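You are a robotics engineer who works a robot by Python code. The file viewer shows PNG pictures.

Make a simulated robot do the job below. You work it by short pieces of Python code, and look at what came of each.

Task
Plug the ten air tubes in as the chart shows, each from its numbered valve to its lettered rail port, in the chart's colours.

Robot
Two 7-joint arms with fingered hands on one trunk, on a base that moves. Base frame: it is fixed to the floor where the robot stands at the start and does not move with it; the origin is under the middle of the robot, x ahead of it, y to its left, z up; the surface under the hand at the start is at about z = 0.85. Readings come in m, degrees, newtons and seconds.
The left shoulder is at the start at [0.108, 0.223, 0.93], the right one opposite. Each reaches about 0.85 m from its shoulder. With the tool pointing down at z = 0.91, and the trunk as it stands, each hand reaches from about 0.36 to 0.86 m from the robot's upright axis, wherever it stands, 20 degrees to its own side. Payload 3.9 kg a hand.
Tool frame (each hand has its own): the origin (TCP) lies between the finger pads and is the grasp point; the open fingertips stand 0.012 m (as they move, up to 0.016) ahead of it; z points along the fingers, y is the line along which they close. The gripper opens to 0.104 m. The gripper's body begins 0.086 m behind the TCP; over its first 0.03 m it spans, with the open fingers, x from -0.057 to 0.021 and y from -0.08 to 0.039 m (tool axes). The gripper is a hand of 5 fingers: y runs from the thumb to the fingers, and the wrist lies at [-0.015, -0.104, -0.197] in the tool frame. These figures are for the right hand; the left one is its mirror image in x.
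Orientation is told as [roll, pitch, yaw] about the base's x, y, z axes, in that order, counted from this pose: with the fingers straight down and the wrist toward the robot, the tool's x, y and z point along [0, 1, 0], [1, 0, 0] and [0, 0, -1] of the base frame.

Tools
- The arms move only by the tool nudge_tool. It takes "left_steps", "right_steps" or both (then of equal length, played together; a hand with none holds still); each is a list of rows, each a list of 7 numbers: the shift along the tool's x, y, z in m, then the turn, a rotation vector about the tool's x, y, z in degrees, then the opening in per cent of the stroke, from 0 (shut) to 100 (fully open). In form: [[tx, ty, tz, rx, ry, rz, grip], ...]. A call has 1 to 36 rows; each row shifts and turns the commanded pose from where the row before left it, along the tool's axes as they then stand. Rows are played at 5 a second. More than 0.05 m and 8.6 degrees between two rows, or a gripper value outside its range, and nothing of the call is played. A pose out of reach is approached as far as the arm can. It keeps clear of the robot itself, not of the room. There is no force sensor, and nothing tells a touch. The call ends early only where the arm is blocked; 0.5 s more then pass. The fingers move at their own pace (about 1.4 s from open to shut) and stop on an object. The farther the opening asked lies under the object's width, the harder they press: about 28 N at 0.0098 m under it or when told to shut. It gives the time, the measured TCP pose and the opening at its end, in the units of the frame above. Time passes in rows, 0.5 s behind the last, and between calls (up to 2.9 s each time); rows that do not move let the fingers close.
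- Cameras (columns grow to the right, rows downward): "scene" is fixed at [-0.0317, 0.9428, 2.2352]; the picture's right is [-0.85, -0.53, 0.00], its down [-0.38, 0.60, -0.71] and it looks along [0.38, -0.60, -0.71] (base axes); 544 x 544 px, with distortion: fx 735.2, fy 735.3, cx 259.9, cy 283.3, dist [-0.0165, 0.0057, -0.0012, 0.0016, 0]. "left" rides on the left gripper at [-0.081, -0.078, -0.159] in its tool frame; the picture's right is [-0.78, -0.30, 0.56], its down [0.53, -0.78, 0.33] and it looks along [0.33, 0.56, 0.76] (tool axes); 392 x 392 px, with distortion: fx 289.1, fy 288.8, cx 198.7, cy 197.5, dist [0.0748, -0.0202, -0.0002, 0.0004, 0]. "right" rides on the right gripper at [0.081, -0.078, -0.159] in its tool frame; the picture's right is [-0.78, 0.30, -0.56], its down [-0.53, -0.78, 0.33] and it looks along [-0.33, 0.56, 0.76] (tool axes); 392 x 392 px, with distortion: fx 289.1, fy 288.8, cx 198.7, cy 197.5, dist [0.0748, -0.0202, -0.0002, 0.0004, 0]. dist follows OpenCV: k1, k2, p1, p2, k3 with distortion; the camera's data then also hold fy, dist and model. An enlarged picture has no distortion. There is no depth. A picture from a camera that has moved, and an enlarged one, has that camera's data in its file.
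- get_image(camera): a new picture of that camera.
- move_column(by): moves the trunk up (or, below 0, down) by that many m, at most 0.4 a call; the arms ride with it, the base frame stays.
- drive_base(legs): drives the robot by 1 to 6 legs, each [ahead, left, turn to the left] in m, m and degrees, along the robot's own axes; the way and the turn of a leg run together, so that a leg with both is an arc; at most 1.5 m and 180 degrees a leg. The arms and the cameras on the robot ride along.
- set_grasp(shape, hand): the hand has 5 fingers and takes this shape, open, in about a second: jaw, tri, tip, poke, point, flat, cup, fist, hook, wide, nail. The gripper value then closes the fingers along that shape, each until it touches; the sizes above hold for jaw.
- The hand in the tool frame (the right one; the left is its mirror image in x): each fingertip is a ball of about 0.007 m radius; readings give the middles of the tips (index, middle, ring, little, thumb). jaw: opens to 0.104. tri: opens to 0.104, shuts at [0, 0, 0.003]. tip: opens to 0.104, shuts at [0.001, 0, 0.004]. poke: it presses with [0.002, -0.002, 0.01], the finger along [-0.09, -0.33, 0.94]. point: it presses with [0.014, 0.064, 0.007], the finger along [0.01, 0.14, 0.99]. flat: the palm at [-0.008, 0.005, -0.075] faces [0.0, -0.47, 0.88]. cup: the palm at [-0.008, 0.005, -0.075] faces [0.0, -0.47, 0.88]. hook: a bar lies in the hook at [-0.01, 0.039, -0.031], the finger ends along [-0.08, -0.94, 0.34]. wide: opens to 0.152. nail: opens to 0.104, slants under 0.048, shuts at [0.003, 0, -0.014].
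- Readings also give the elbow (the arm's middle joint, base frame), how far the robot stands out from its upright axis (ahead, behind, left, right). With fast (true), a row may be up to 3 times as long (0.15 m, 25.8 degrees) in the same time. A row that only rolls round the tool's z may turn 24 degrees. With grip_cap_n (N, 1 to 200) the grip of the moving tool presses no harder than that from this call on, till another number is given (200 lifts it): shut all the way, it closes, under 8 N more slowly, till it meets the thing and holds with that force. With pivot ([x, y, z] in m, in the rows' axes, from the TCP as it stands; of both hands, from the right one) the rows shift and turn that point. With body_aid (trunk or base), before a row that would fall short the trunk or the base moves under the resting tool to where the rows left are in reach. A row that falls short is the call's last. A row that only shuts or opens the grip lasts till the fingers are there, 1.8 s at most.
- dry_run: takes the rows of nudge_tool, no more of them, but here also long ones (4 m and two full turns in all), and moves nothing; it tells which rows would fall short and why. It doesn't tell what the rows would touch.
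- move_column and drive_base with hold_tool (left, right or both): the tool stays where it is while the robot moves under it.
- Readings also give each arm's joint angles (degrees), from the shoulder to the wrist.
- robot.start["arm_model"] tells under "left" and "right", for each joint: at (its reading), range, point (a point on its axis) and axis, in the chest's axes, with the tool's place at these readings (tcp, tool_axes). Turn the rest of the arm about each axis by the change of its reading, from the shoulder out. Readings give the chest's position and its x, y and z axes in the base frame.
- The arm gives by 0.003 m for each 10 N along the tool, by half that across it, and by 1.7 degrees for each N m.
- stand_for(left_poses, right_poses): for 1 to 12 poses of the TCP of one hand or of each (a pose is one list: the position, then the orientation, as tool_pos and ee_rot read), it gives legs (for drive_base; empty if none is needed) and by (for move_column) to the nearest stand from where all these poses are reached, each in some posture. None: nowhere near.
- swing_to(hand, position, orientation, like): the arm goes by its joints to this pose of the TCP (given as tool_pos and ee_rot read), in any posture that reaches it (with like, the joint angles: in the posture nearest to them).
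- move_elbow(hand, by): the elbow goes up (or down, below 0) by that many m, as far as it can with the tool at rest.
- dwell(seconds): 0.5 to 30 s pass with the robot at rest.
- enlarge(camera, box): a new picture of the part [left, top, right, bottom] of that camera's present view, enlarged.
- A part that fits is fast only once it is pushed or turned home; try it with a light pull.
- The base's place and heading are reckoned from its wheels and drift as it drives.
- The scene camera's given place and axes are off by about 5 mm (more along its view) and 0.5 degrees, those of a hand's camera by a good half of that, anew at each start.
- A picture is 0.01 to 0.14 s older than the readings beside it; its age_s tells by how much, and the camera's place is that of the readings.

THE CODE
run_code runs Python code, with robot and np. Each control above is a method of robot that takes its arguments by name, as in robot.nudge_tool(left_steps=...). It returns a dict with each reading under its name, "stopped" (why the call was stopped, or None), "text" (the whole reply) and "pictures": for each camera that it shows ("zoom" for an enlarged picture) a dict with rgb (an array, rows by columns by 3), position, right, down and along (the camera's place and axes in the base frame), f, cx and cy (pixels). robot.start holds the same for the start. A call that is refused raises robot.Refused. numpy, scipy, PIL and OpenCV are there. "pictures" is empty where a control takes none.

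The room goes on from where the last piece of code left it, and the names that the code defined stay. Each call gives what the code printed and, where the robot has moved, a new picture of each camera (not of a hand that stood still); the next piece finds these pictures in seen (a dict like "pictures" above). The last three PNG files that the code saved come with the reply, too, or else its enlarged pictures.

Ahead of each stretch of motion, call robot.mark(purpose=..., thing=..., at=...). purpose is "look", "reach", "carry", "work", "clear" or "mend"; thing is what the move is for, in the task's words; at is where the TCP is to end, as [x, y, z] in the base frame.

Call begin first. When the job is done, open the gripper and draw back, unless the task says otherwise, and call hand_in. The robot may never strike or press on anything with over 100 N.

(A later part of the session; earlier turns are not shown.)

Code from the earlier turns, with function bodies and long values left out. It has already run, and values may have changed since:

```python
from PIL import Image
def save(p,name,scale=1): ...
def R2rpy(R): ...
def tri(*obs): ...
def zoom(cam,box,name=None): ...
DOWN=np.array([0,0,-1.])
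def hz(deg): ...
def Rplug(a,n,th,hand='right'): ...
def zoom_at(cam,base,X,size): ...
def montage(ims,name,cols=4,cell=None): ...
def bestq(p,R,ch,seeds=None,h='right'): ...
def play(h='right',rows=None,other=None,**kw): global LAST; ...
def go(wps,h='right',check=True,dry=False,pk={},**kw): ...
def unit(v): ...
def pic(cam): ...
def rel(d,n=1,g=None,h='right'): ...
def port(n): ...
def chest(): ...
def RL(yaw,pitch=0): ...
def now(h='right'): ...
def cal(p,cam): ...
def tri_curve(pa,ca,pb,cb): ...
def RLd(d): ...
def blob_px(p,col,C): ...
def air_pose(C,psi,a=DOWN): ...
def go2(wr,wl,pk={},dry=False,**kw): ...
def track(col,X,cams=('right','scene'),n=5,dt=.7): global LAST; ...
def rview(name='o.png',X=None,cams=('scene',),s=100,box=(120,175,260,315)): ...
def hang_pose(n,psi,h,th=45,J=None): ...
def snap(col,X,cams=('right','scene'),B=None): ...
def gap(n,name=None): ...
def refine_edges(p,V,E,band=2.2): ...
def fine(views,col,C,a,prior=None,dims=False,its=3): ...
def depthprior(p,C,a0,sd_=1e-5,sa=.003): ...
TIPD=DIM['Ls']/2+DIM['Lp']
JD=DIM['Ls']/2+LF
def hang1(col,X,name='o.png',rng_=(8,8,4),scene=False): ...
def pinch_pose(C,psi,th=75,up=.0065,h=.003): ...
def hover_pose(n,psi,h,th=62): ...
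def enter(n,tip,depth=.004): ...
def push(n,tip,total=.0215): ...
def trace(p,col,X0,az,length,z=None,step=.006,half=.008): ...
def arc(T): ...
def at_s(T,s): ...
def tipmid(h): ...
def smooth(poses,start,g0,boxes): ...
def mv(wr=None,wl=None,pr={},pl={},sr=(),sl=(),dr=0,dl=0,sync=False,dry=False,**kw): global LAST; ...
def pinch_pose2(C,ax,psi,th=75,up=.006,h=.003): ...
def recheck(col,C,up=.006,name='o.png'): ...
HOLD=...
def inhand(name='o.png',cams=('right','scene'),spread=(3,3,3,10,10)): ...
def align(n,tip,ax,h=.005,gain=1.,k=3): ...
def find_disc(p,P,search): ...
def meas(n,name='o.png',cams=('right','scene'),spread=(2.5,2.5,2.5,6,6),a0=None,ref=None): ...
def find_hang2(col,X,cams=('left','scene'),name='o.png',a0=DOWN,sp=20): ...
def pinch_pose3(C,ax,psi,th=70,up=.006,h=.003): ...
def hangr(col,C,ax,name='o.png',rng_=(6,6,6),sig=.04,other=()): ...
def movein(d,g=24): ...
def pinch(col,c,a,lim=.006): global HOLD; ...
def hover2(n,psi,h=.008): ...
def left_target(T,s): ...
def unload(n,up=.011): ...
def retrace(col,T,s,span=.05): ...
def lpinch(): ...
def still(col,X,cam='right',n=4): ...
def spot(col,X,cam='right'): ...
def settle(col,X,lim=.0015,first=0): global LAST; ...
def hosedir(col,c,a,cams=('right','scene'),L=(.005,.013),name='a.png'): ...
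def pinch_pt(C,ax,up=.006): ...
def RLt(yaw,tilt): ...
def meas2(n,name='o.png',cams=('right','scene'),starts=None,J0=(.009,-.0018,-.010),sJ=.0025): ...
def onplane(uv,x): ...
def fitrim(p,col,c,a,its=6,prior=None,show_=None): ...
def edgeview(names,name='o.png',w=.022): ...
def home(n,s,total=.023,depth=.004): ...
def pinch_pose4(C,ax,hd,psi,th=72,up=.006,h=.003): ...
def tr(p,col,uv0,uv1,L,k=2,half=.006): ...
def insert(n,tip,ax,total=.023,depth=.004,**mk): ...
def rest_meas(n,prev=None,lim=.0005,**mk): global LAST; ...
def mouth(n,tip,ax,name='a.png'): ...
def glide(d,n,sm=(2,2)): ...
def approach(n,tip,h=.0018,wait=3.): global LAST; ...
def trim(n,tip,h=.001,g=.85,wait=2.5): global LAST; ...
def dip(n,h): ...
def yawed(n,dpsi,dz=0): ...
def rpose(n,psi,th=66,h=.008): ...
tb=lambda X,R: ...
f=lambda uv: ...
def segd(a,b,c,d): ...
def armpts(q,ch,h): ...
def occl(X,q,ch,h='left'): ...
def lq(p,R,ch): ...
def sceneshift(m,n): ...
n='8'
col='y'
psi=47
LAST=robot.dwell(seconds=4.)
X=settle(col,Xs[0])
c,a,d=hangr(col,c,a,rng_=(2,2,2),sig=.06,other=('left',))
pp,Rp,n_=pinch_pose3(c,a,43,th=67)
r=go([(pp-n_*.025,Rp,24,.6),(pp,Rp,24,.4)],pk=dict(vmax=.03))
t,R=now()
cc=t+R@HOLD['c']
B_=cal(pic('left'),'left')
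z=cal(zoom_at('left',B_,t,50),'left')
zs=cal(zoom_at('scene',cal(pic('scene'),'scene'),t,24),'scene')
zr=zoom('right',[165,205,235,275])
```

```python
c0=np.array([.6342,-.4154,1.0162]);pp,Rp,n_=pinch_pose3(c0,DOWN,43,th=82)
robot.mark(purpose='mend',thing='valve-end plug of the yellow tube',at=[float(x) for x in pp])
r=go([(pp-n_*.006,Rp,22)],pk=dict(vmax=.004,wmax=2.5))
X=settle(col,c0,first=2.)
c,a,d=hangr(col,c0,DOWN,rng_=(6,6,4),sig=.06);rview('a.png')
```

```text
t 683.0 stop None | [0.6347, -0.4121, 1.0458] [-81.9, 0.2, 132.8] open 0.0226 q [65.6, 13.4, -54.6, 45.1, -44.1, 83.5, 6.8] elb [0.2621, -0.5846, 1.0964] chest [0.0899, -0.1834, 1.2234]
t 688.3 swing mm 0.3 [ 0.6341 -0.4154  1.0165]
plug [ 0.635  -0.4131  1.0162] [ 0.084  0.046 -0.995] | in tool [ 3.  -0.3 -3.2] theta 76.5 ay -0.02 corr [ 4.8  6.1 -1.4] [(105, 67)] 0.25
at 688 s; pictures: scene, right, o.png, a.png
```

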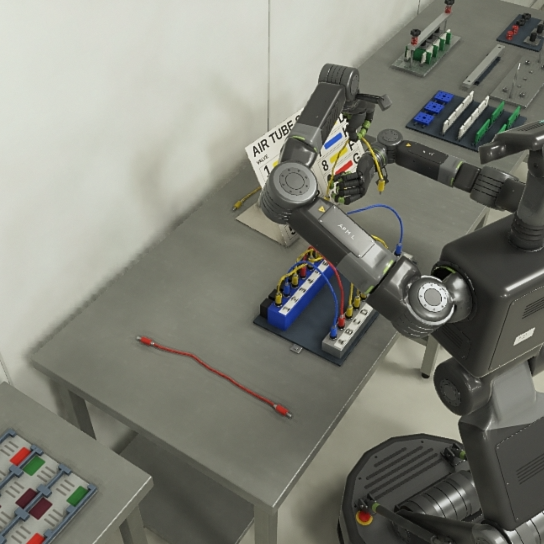

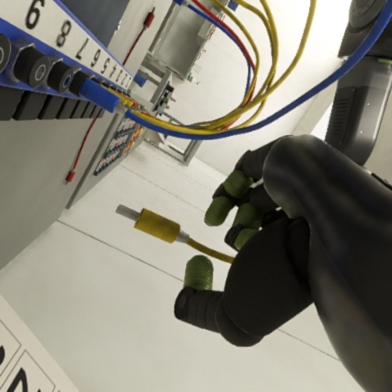

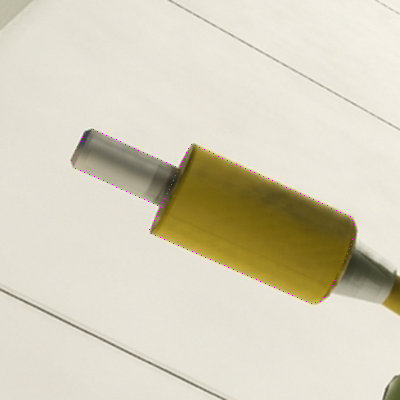

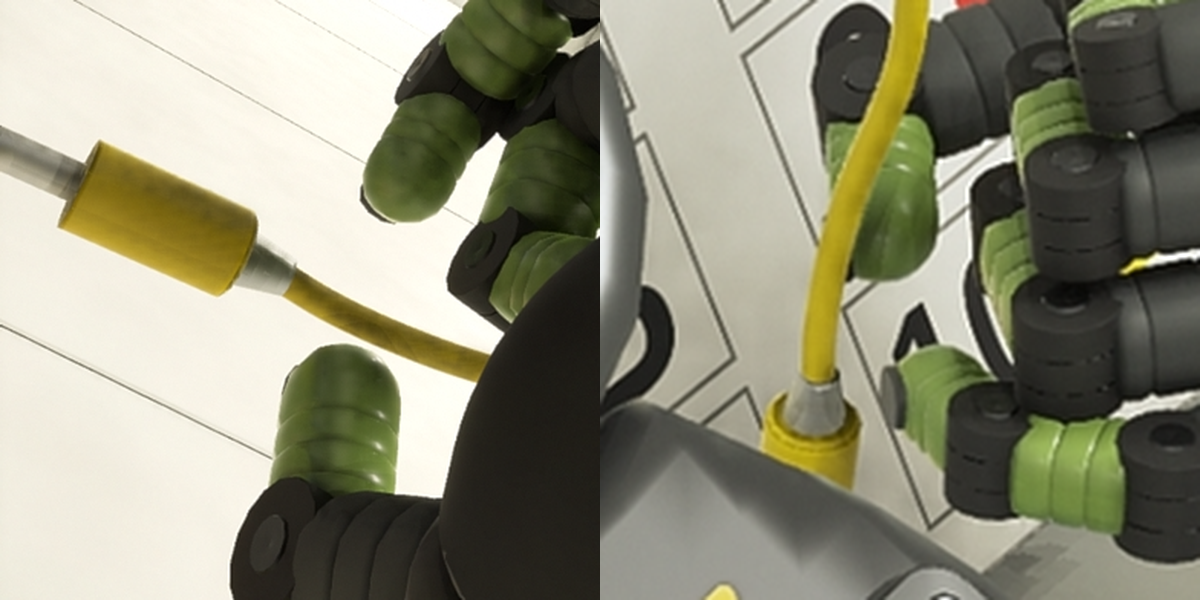

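```python
play('right',rel(d,2,20));LAST=robot.dwell(seconds=.5)
c1,a1,d1=hangr(col,c,a,rng_=(4,4,4),sig=.06);print('plug moved',((c1-c)*1e3).round(1))
if np.linalg.norm(d1)<.0035: print(pinch(col,c1,a1,lim=.004))
else: rview('a.png')
```

```text
t 689.2 stop None | [0.6418, -0.4059, 1.0437] [-81.9, 0.2, 132.9] open 0.0212 q [66.1, 11.9, -54.8, 43.0, -44.4, 83.6, 6.1] elb [0.2688, -0.5803, 1.0954] chest [0.0901, -0.1831, 1.2234]
plug [ 0.6351 -0.414   1.0146] [ 0.076  0.03  -0.997] | in tool [  2.3  -0.8 -11.5] theta 77.4 ay -0.03 corr [-0.8  0.2  0.5] [(103, 68)] 0.2
plug moved [ 0.1 -1.  -1.6]
plug [ 0.6352 -0.414   1.0146] [ 0.081  0.045 -0.996] | in tool [  2.3  -1.  -11.8] theta 76.6 ay -0.02 corr [-0.9 -0.1  0.5] [(105, 68)] 0.23
t 691.4 stop None | [0.6409, -0.4052, 1.045] [-81.9, 0.2, 132.9] open 0.0002 q [66.0, 12.1, -54.8, 43.6, -44.4, 83.4, 6.3] elb [0.2606, -0.579, 1.0977] chest [0.0899, -0.1833, 1.2234]
[0.0029, 0.0054, -0.0117] [0.002, -0.0096, -0.0138]
lean [2.2 2.2] a_tool [0.981 0.003 0.196] theta 78.7 J [ 8.  -2.1 -7.6] [(105, 68)] 0.22
True
at 693 s; pictures: scene, right, o.png, a.png
```

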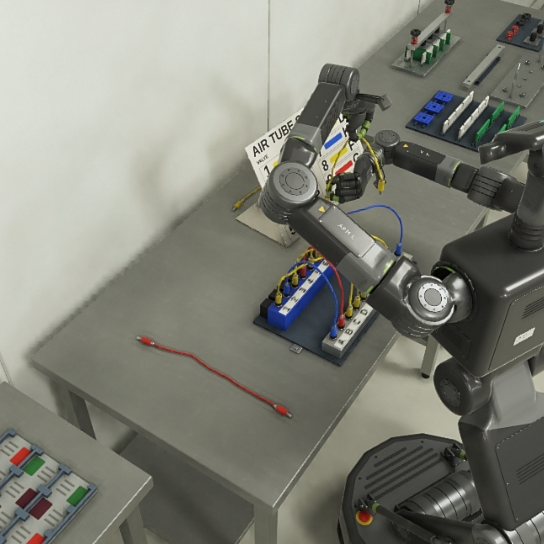

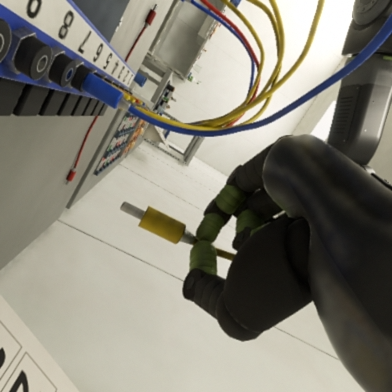

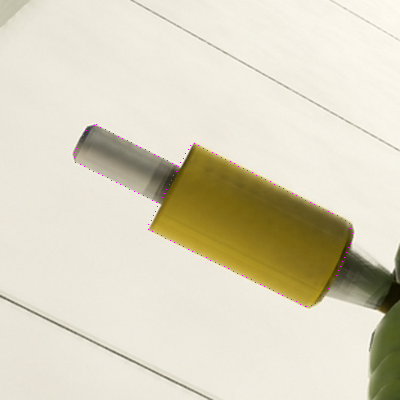

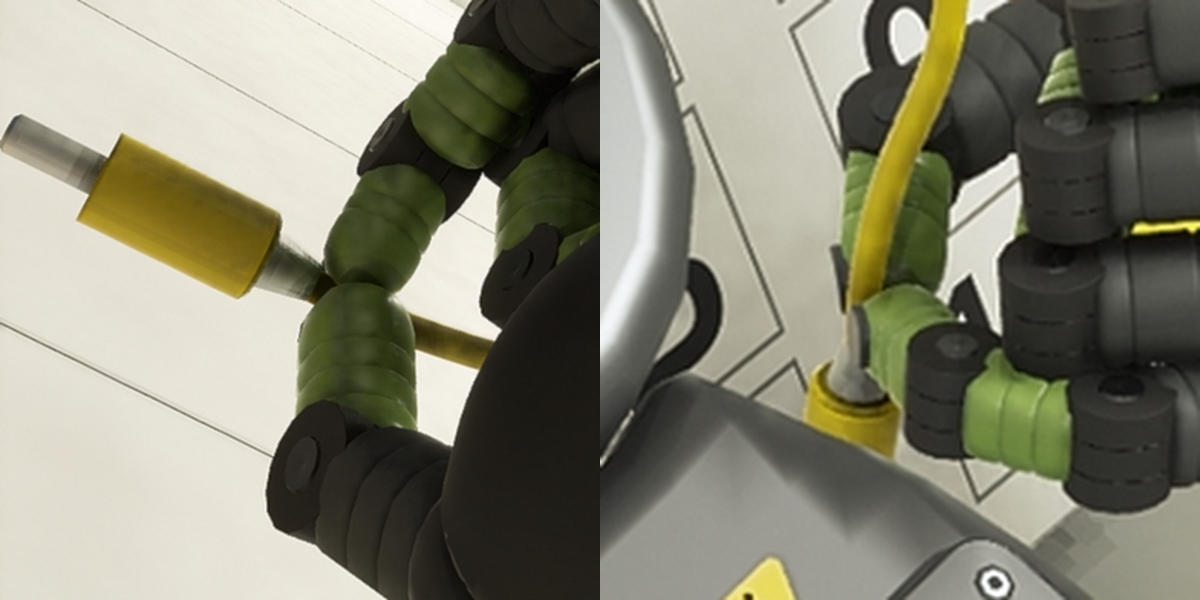

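```python
psi=47;Rh=Rplug(DOWN,hz(psi),75);Jt=HOLD['c']-HOLD['a']*JD;ph=port(n)+[0,0,.008+TIPD+JD]-Rh@Jt;print(ph)
robot.mark(purpose='carry',thing='yellow tube plug to valve 8',at=[float(x) for x in ph])
r=mv([(ph+[.008,-.008,.022],Rh,0,.6),(ph,Rh,0,.3)],[([.52,-.325,1.142],RL(-90),0)],pr=dict(vmax=.02),pl=dict(vmax=.02),sync=True,sr=(3,2),sl=(3,2))
LAST=robot.dwell(seconds=3.)
print(occl(port(n),LAST['left_joint angles'],chest()))
tip,ax,t,R=meas(n,spread=(3,3,3,8,8));mouth(n,tip,ax)
```

```text
[ 0.5954 -0.371   0.9869]
12 rows
t 696.5 stop None | [0.5946, -0.3703, 0.9877] [-75.1, 0.1, 137.2] open 0.0002 q [60.2, 16.0, -59.2, 56.3, -47.7, 79.7, 10.8] elb [0.2395, -0.5912, 1.0655] chest [0.0891, -0.1834, 1.2207]
t 696.5 stop None | [0.52, -0.3245, 1.1409] [0.0, 0.1, -90.0] open 0.0001 q [113.7, 43.2, -96.7, 109.1, 107.1, -56.3, 2.4] elb [0.523, 0.0826, 1.3177] chest [0.0891, -0.1834, 1.2207]
[np.float64(-0.009), np.float64(0.067), np.float64(0.11)]
tip-port mm [1.79 1.03 9.31] lean deg [3.  0.6] J [ 8.  -2.1 -8.2] ring shift [([-0.09, -0.18], 39), ([0.08, 0.01], 43)] [(105, 62), (56, 21)] 0.66
at 700 s; pictures: scene, right, left, o.png, a.png
```

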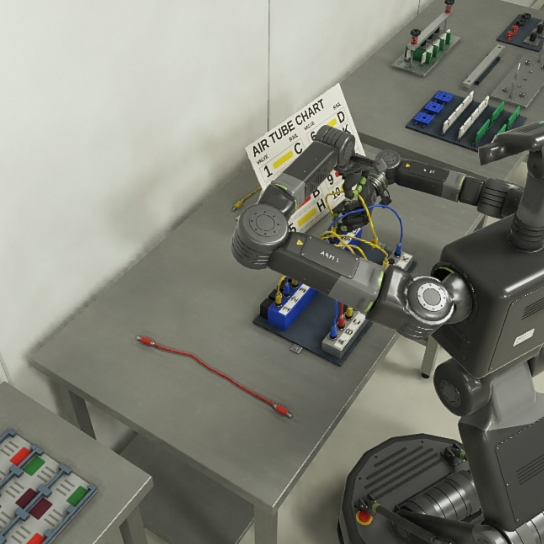

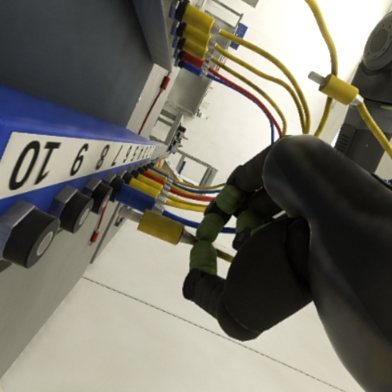

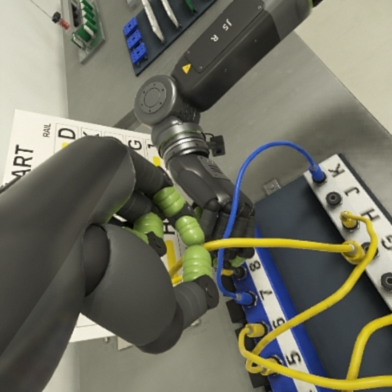

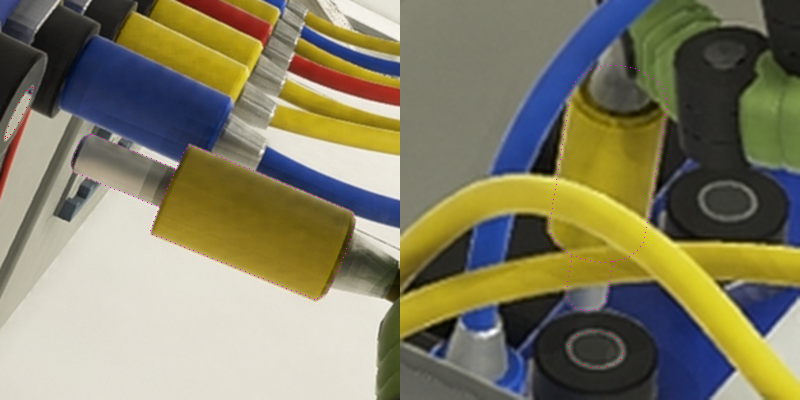

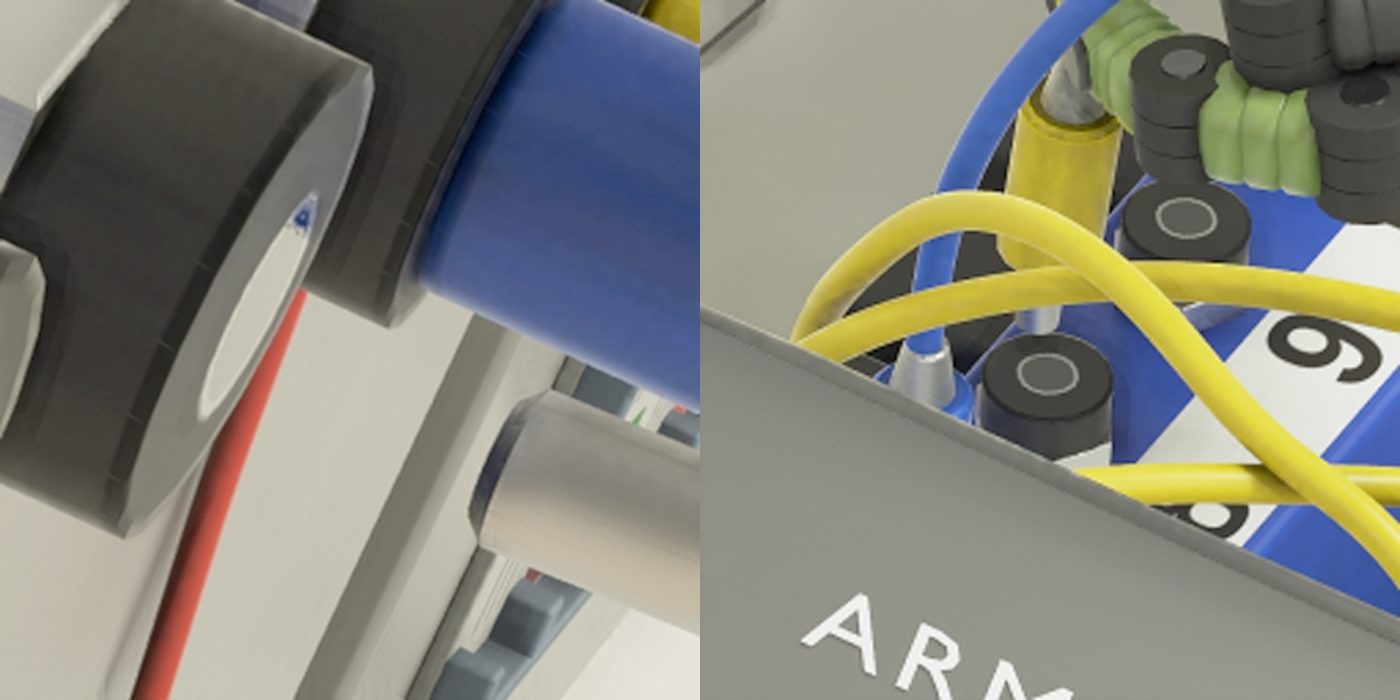

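```python
tip,ax=approach(n,tip,h=.002,wait=2.5)
```

```text
t 701.0 stop None | [0.5936, -0.3723, 0.9799] [-75.1, 0.1, 137.2] open 0.0002 q [59.7, 15.9, -59.3, 55.4, -47.8, 80.0, 9.7] elb [0.2373, -0.5868, 1.0628] chest [0.0891, -0.1834, 1.2207]
tip-port mm [-0.31 -0.94  1.77] lean deg [1.8 0.6] J [ 8.9 -1.3 -9.4] ring shift [([0.0, 1.41], 29), ([0.08, 0.01], 23)] [(100, 65), (52, 26)] 0.66
at 704 s; pictures: scene, right, o.png, a.png
```

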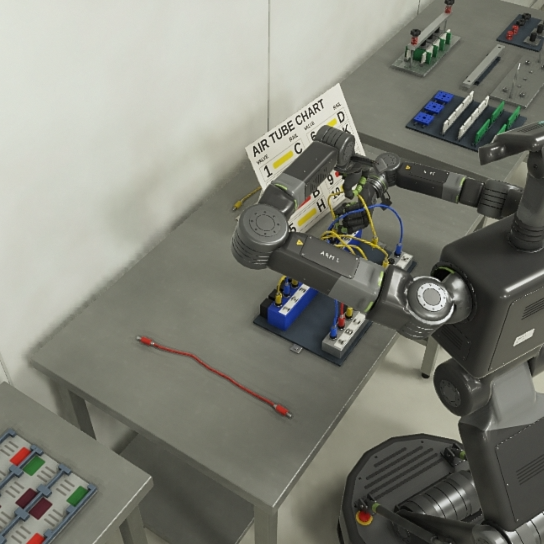

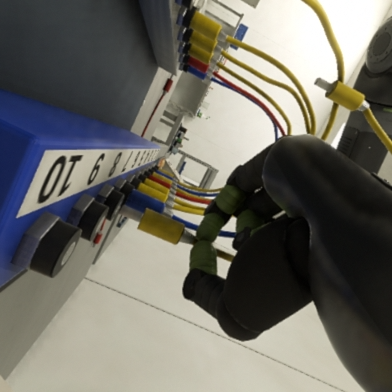

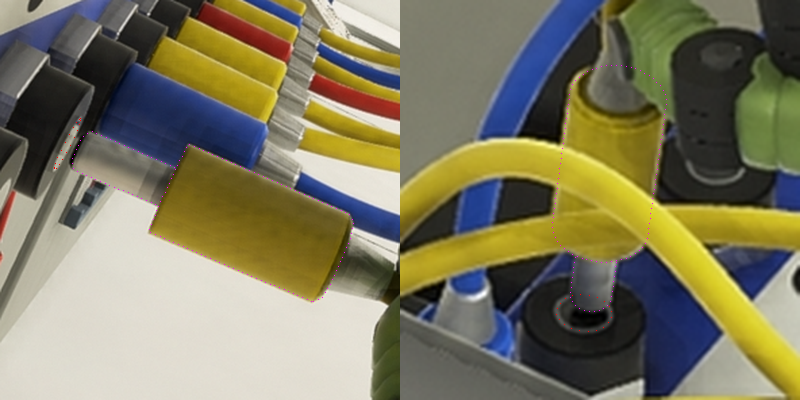

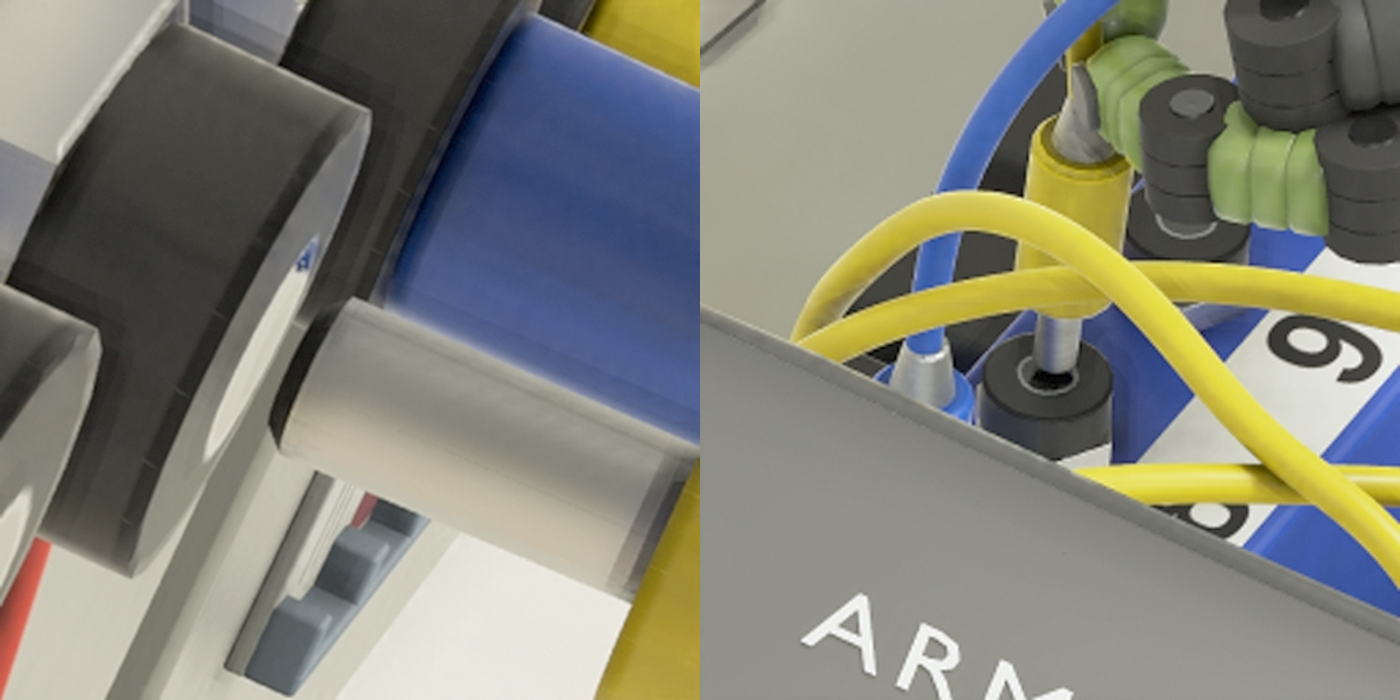

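```python
tip,ax=trim(n,tip,h=.0012,g=.9,wait=1.5)
```

```text
t 704.5 stop None | [0.5936, -0.3718, 0.9798] [-75.1, 0.1, 137.2] open 0.0002 q [59.7, 15.9, -59.3, 55.5, -47.8, 80.0, 9.7] elb [0.2373, -0.5868, 1.0628] chest [0.0891, -0.1834, 1.2207]
tip-port mm [-0.4  -0.26  1.52] lean deg [2.1 1.2] J [ 7.7 -1.7 -9.1] ring shift [([-0.64, 0.37], 28), ([0.09, 0.04], 25)] [(99, 61), (53, 30)] 0.63
at 706 s; pictures: scene, o.png, a.png
```

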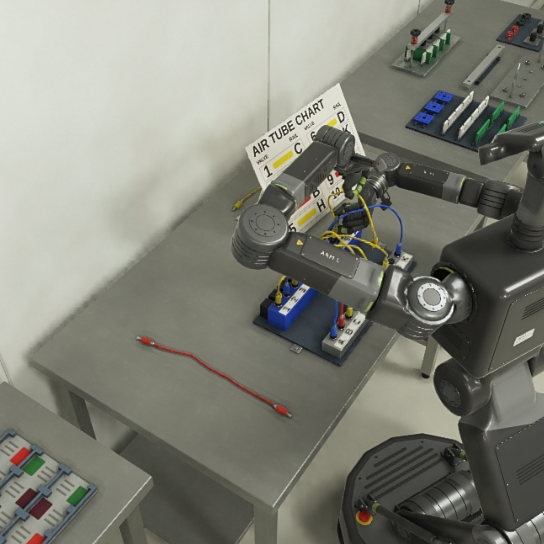

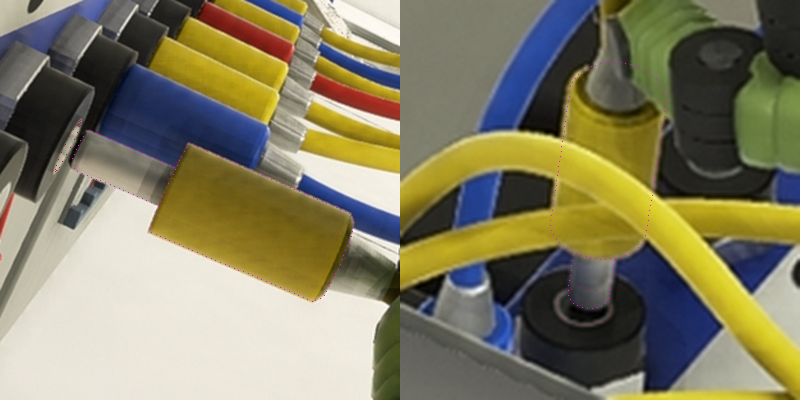

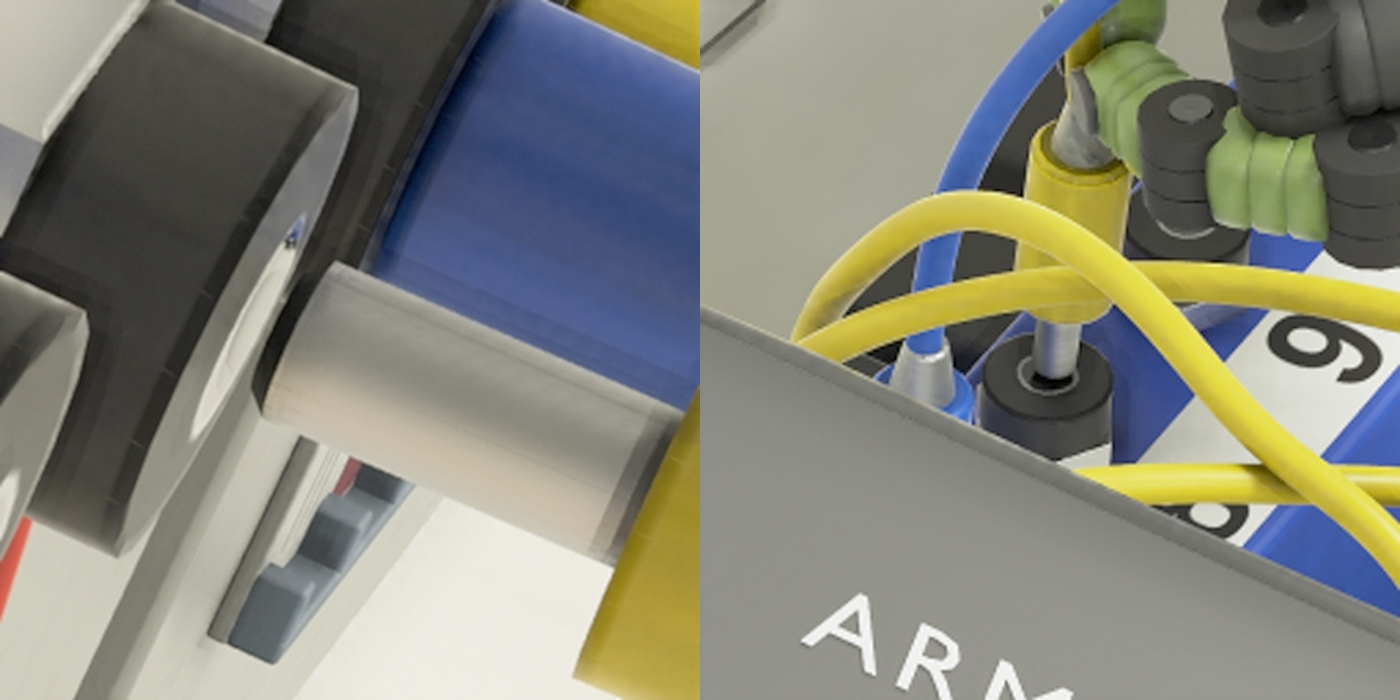

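```python
play('right',rel([.0004,.0003,-.0004],1)+rel([0,0,-.0047],1));mouth(n,None,None,'b.png')
```

```text
t 707.0 stop None | [0.5936, -0.3699, 0.976] [-75.2, 0.1, 137.2] open 0.0002 q [59.4, 15.6, -59.4, 55.1, -47.9, 80.0, 9.2] elb [0.2403, -0.5895, 1.0594] chest [0.089, -0.1833, 1.2207]
at 707 s; pictures: scene, right, b.png
```

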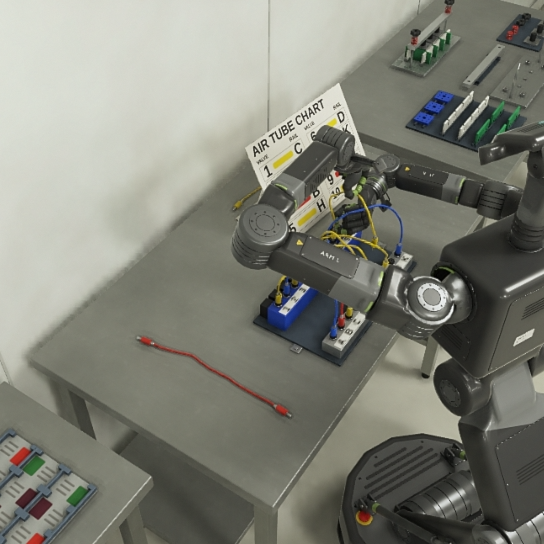

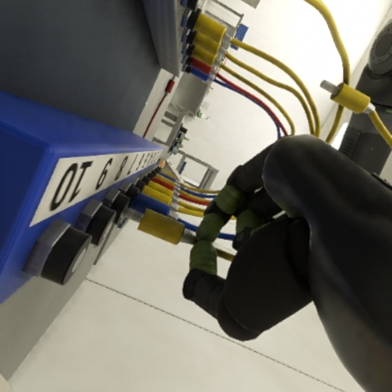

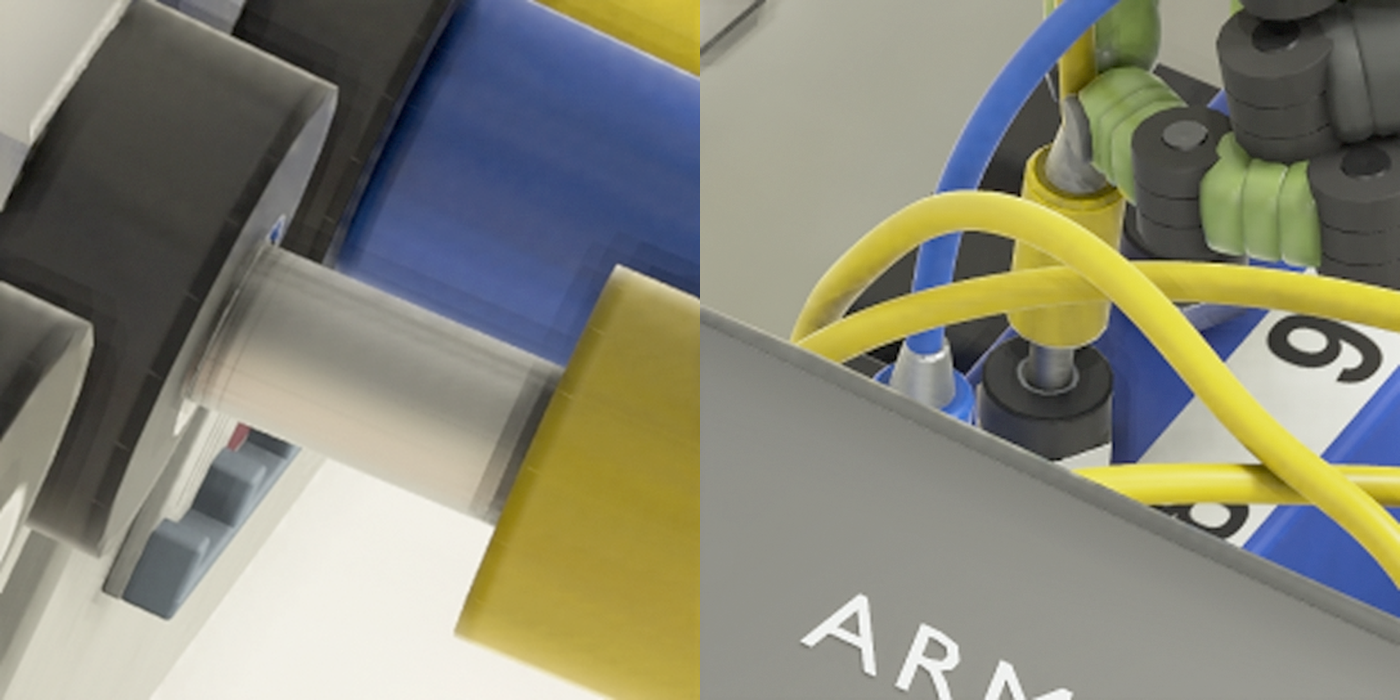

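```python
home(n,[.0012,.0007],total=.0232,depth=.003);Image.open('a.png').save('b.png');unload(n,.010);save(pic('left'),'o.png',2)
```

```text
t 708.6 stop None | [0.5959, -0.3692, 0.9618] [-75.7, 0.2, 137.1] open 0.0002 q [58.9, 14.1, -59.5, 51.4, -48.0, 80.9, 6.3] elb [0.2446, -0.581, 1.0613] chest [0.0873, -0.1823, 1.2207]
t 709.9 stop None | [0.5952, -0.3702, 0.9649] [-75.2, 0.1, 137.2] open 0.0002 q [59.1, 14.5, -59.6, 52.5, -48.2, 80.5, 7.4] elb [0.2427, -0.5836, 1.0608] chest [0.0887, -0.1828, 1.2203]
at 710 s; pictures: scene, right, b.png, a.png, o.png
```

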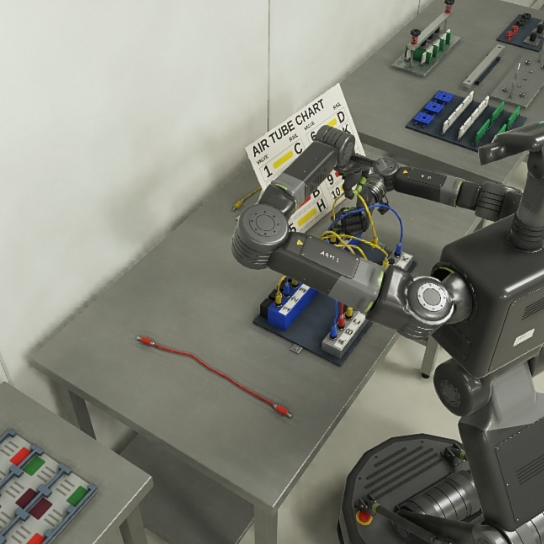

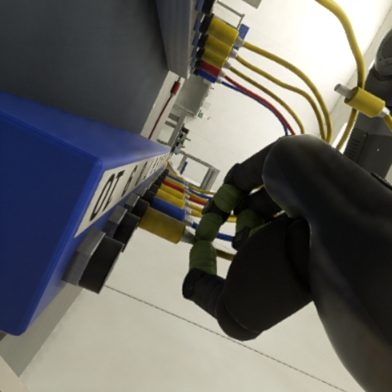

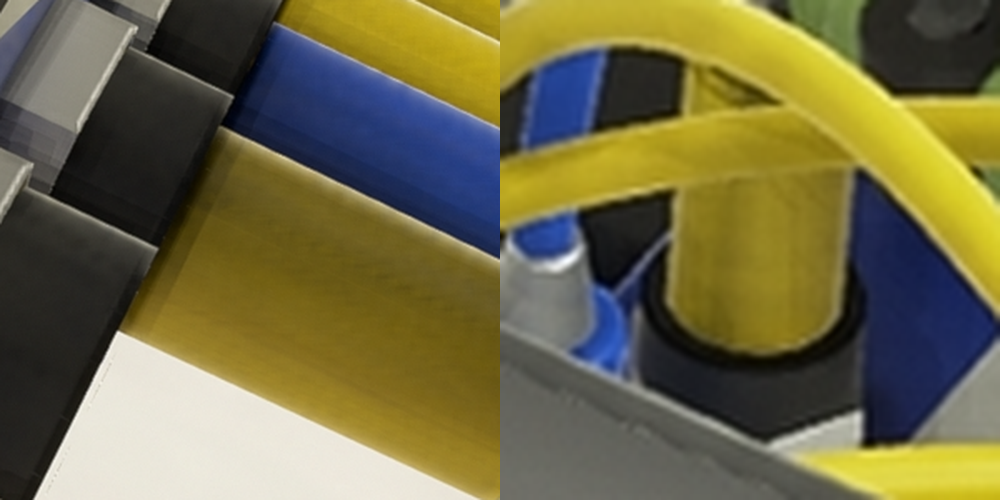

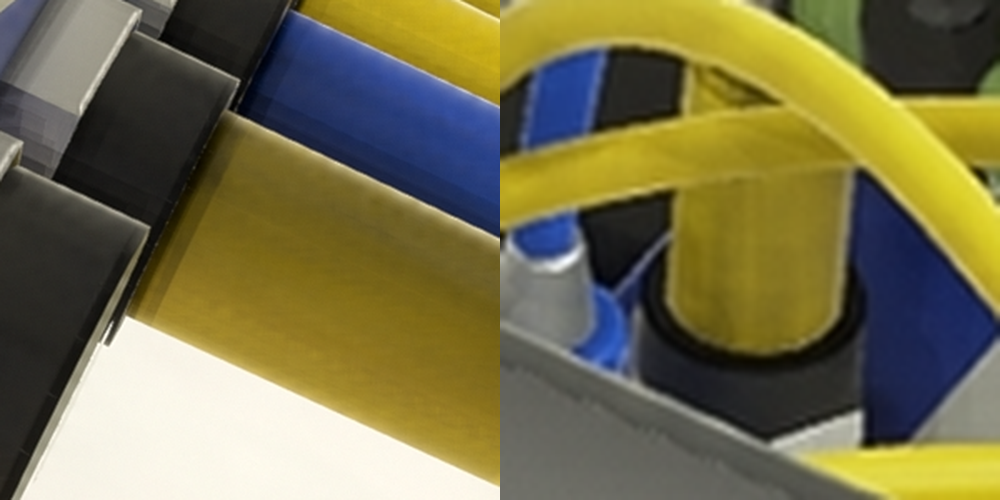

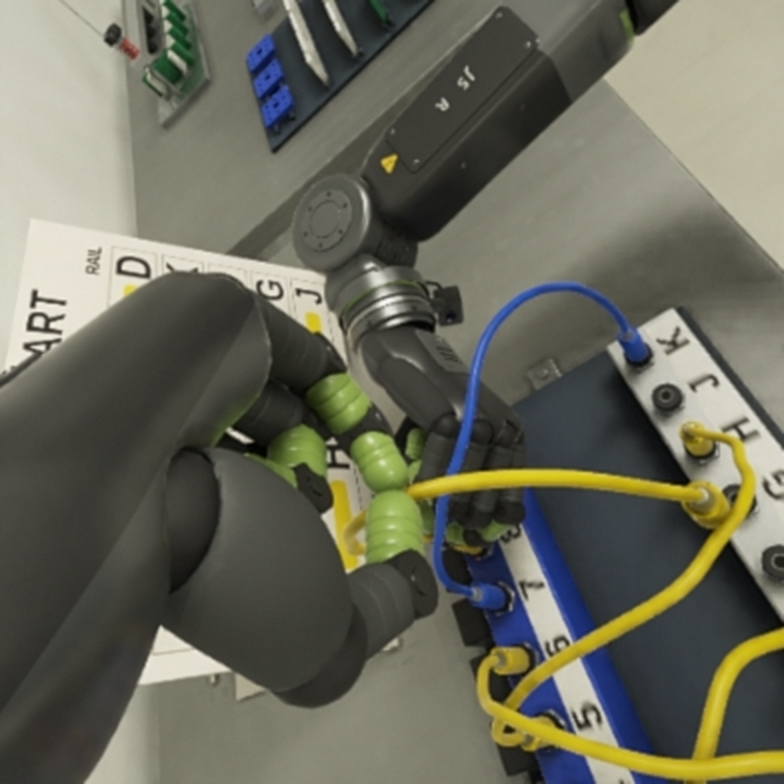

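```python
zl=cal(zoom('left',[262,180,392,310]),'left');zs=cal(zoom('scene',[335,200,415,280]),'scene');zr=cal(zoom('right',[242,0,392,150]),'right')
for z,nm in((zl,'o.png'),(zs,'a.png'),(zr,'b.png')):Image.fromarray(z['rgb']).resize((800,800),Image.LANCZOS).save(nm)
```

```text
at 710 s; pictures: o.png, a.png, b.png
```

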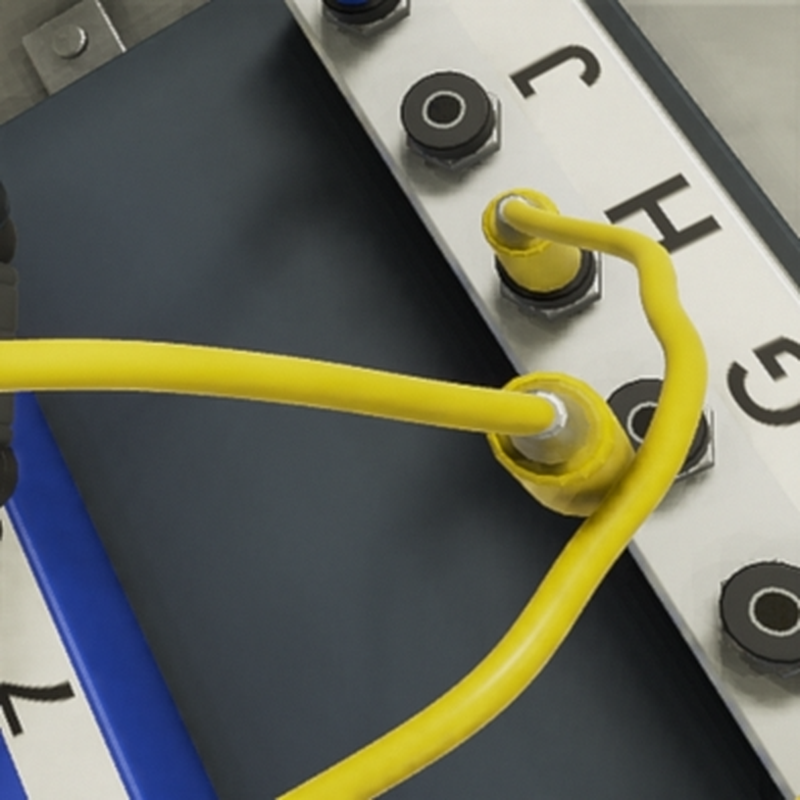

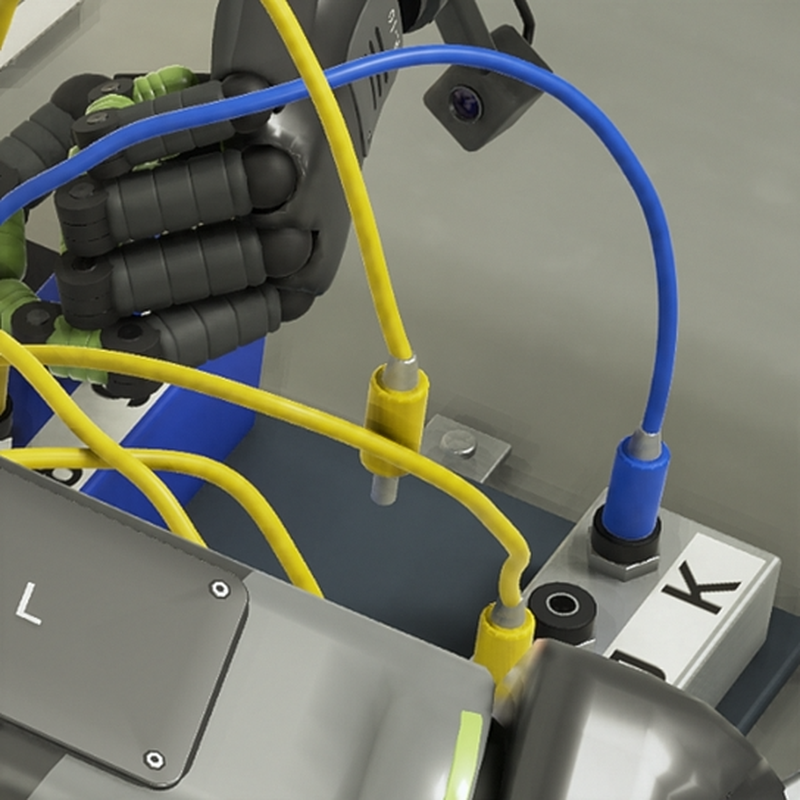

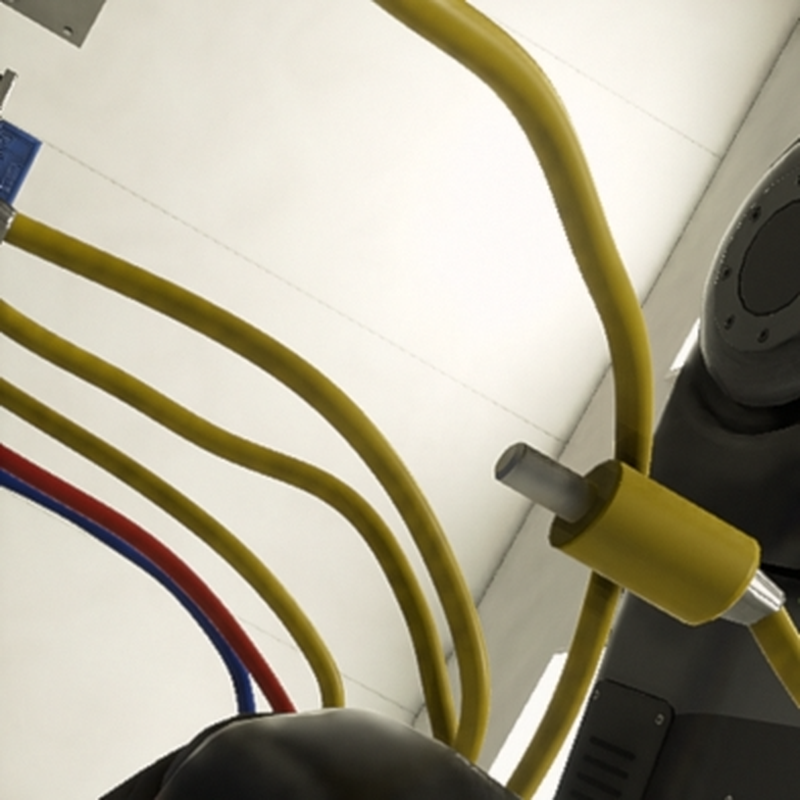

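```python
pl_=cal(pic('left'),'left');k=544/800
ca=np.array([(655,420),(668,320),(650,200),(590,110),(500,58),(400,58),(300,92),(180,122),(60,172)])*k
cb=np.array([(630,335),(612,305),(590,290),(560,285),(520,297),(492,325),(478,360),(468,420),(452,470),(440,520),(442,570),(465,592)])/2
A7=tri_curve(zs,ca,pl_,cb)
print('arch5');k2=zl['rgb'].shape[0]/800
A5=tri_curve(zs,np.array([(518,555),(480,505),(420,465),(330,425),(220,388),(100,360)])*k,pl_,np.array([(695,435),(730,440),(745,470),(742,505),(715,550),(680,585),(620,622),(560,660),(515,695),(500,730)])/2)
print('B',tri((zs,np.array([395,420])*k),(zl,np.array([570,455])*k2)))
```

```text
[ 0.4316 -0.4528  0.9384] 0.1
[ 0.4324 -0.4508  0.9742] 0.01
[ 0.4486 -0.4671  0.995 ] 0.55
[ 0.4376 -0.379   1.0927] 0.01
[ 0.4789 -0.4256  1.0581] 0.09
[ 0.4986 -0.408   1.0618] 0.23
[ 0.5153 -0.3878  1.0577] 0.09
[ 0.5378 -0.3673  1.0526] 0.11
[ 0.5446 -0.3136  1.072 ] 0.01
arch5
[ 0.4254 -0.3448  0.9795] 0.1
[ 0.4294 -0.323   1.0116] 0.05
[ 0.4393 -0.3044  1.0345] 0.05
[ 0.4581 -0.2907  1.049 ] 0.02
[ 0.4842 -0.2834  1.0539] 0.1
[ 0.5143 -0.2799  1.0512] 0.11
B (array([ 0.4488, -0.3066,  1.0429]), [0.0007, 0.0007])
at 710 s; pictures: none, as the robot has not moved
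```

```python
t,R=now();tl,Rl0=now('left')
robot.mark(purpose='reach',thing='rail-end plug of the yellow tube',at=[.385,-.33,1.06])
wr=[(t-R[:,2]*.012+[0,0,.002],R,20,.3),(t-R[:,2]*.06+[.004,-.004,-.006],R,22),([.525,-.475,.975],Rplug(DOWN,hz(47),73),24),([.455,-.555,.995],Rplug(DOWN,hz(38),68),24),([.38,-.52,1.03],Rplug(DOWN,hz(26),60),24),([.365,-.42,1.05],Rplug(DOWN,hz(20),52),24)]
r=mv(wr,[([.53,-.325,1.157],RLt(-90,32),0)],pr=dict(vmax=.028),pl=dict(vmax=.01,wmax=4),sl=(3,3),dl=6)
zs=cal(zoom('scene',[335,190,415,270]),'scene');Image.fromarray(zs['rgb']).resize((800,800),Image.LANCZOS).save('a.png')
```

```text
21 rows
t 715.4 stop None | [0.3638, -0.4207, 1.0504] [-52.3, -0.2, 109.9] open 0.0239 q [57.2, 67.5, -60.3, 131.8, -63.0, 46.0, 71.7] elb [0.0016, -0.7174, 1.1503] chest [0.0883, -0.1835, 1.2202]
t 715.4 stop None | [0.5292, -0.3252, 1.158] [-32.2, -0.1, -90.2] open 0.0001 q [102.3, 40.5, -90.1, 86.4, 136.8, -69.2, -10.7] elb [0.5378, 0.0599, 1.2725] chest [0.0883, -0.1835, 1.2202]
at 716 s; pictures: scene, right, left, a.png
```

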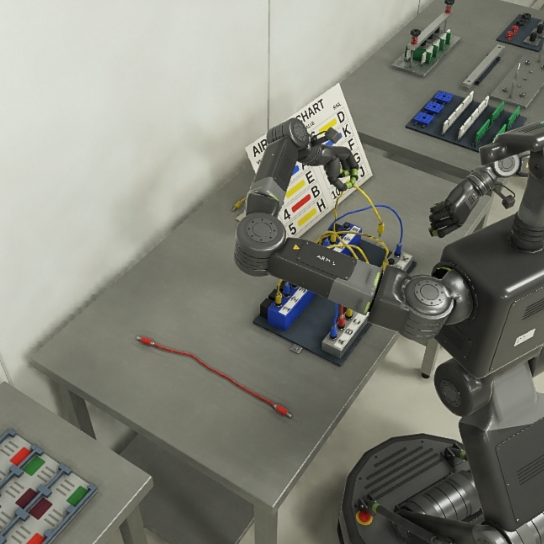

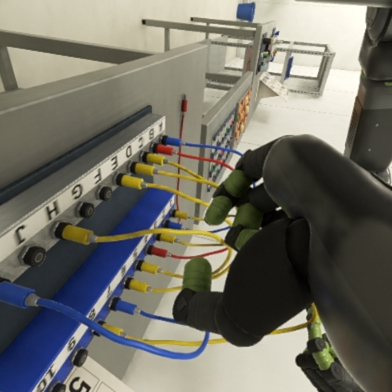

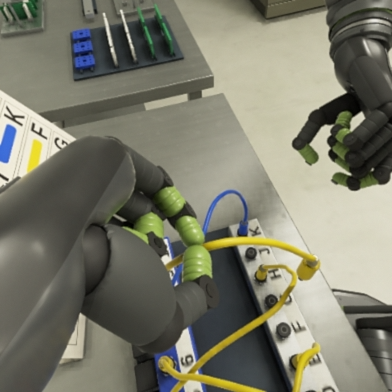

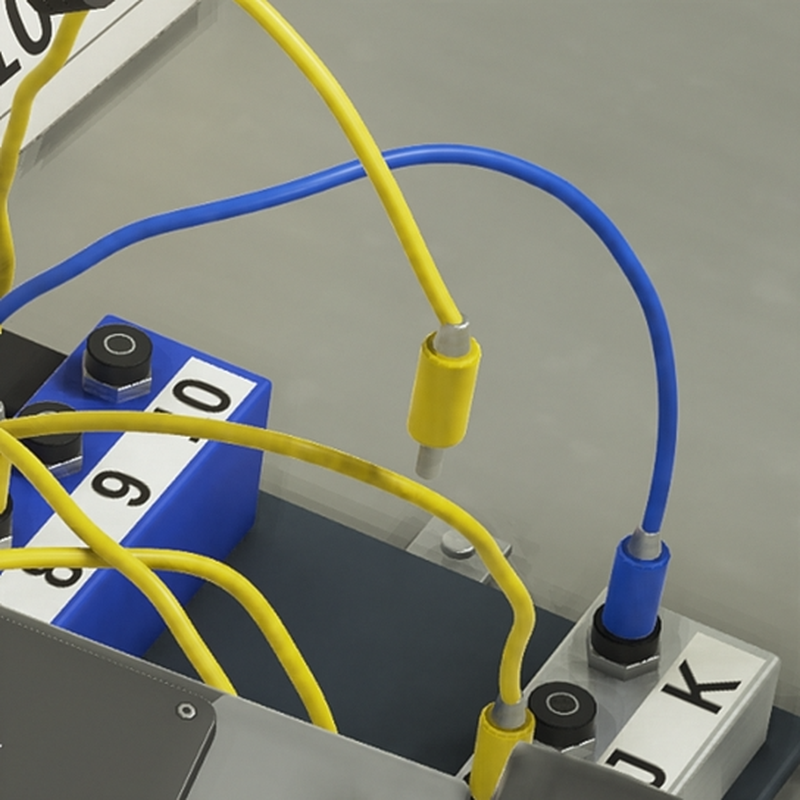

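```python
zl=cal(zoom('left',[215,215,355,355]),'left');Image.fromarray(zl['rgb']).resize((800,800),Image.LANCZOS).save('o.png')
zr=cal(zoom('right',[40,150,260,370]),'right');Image.fromarray(zr['rgb']).resize((800,800),Image.LANCZOS).save('b.png')
pl_=cal(pic('left'),'left');pr_=cal(pic('right'),'right')
print('B',tri((zs,np.array([443,390])*k),(pl_,(309,268))))
A5=tri_curve(zs,np.array([(512,680),(524,610),(490,555),(440,503),(360,468),(260,438),(150,422),(40,422)])*k,pl_,np.array([(262,267),(280,266),(292,271),(295,280),(288,293),(275,310),(255,324),(235,338),(210,355),(190,374),(178,390)]))
```

```text
B (array([ 0.4424, -0.3145,  1.0821]), [0.0017, 0.0017])
[ 0.4218 -0.3333  0.9819] 0.03
[ 0.4246 -0.3411  0.9977] 0.27
[ 0.438  -0.3487  1.0037] 0.01
[ 0.4423 -0.3198  1.0411] 0.01
[ 0.4591 -0.3077  1.0535] 0.06
[ 0.4807 -0.2962  1.0617] 0.11
[ 0.5068 -0.2901  1.0589] 0.08
[ 0.533  -0.2849  1.0505] 0.01
at 717 s; pictures: o.png, b.png
```

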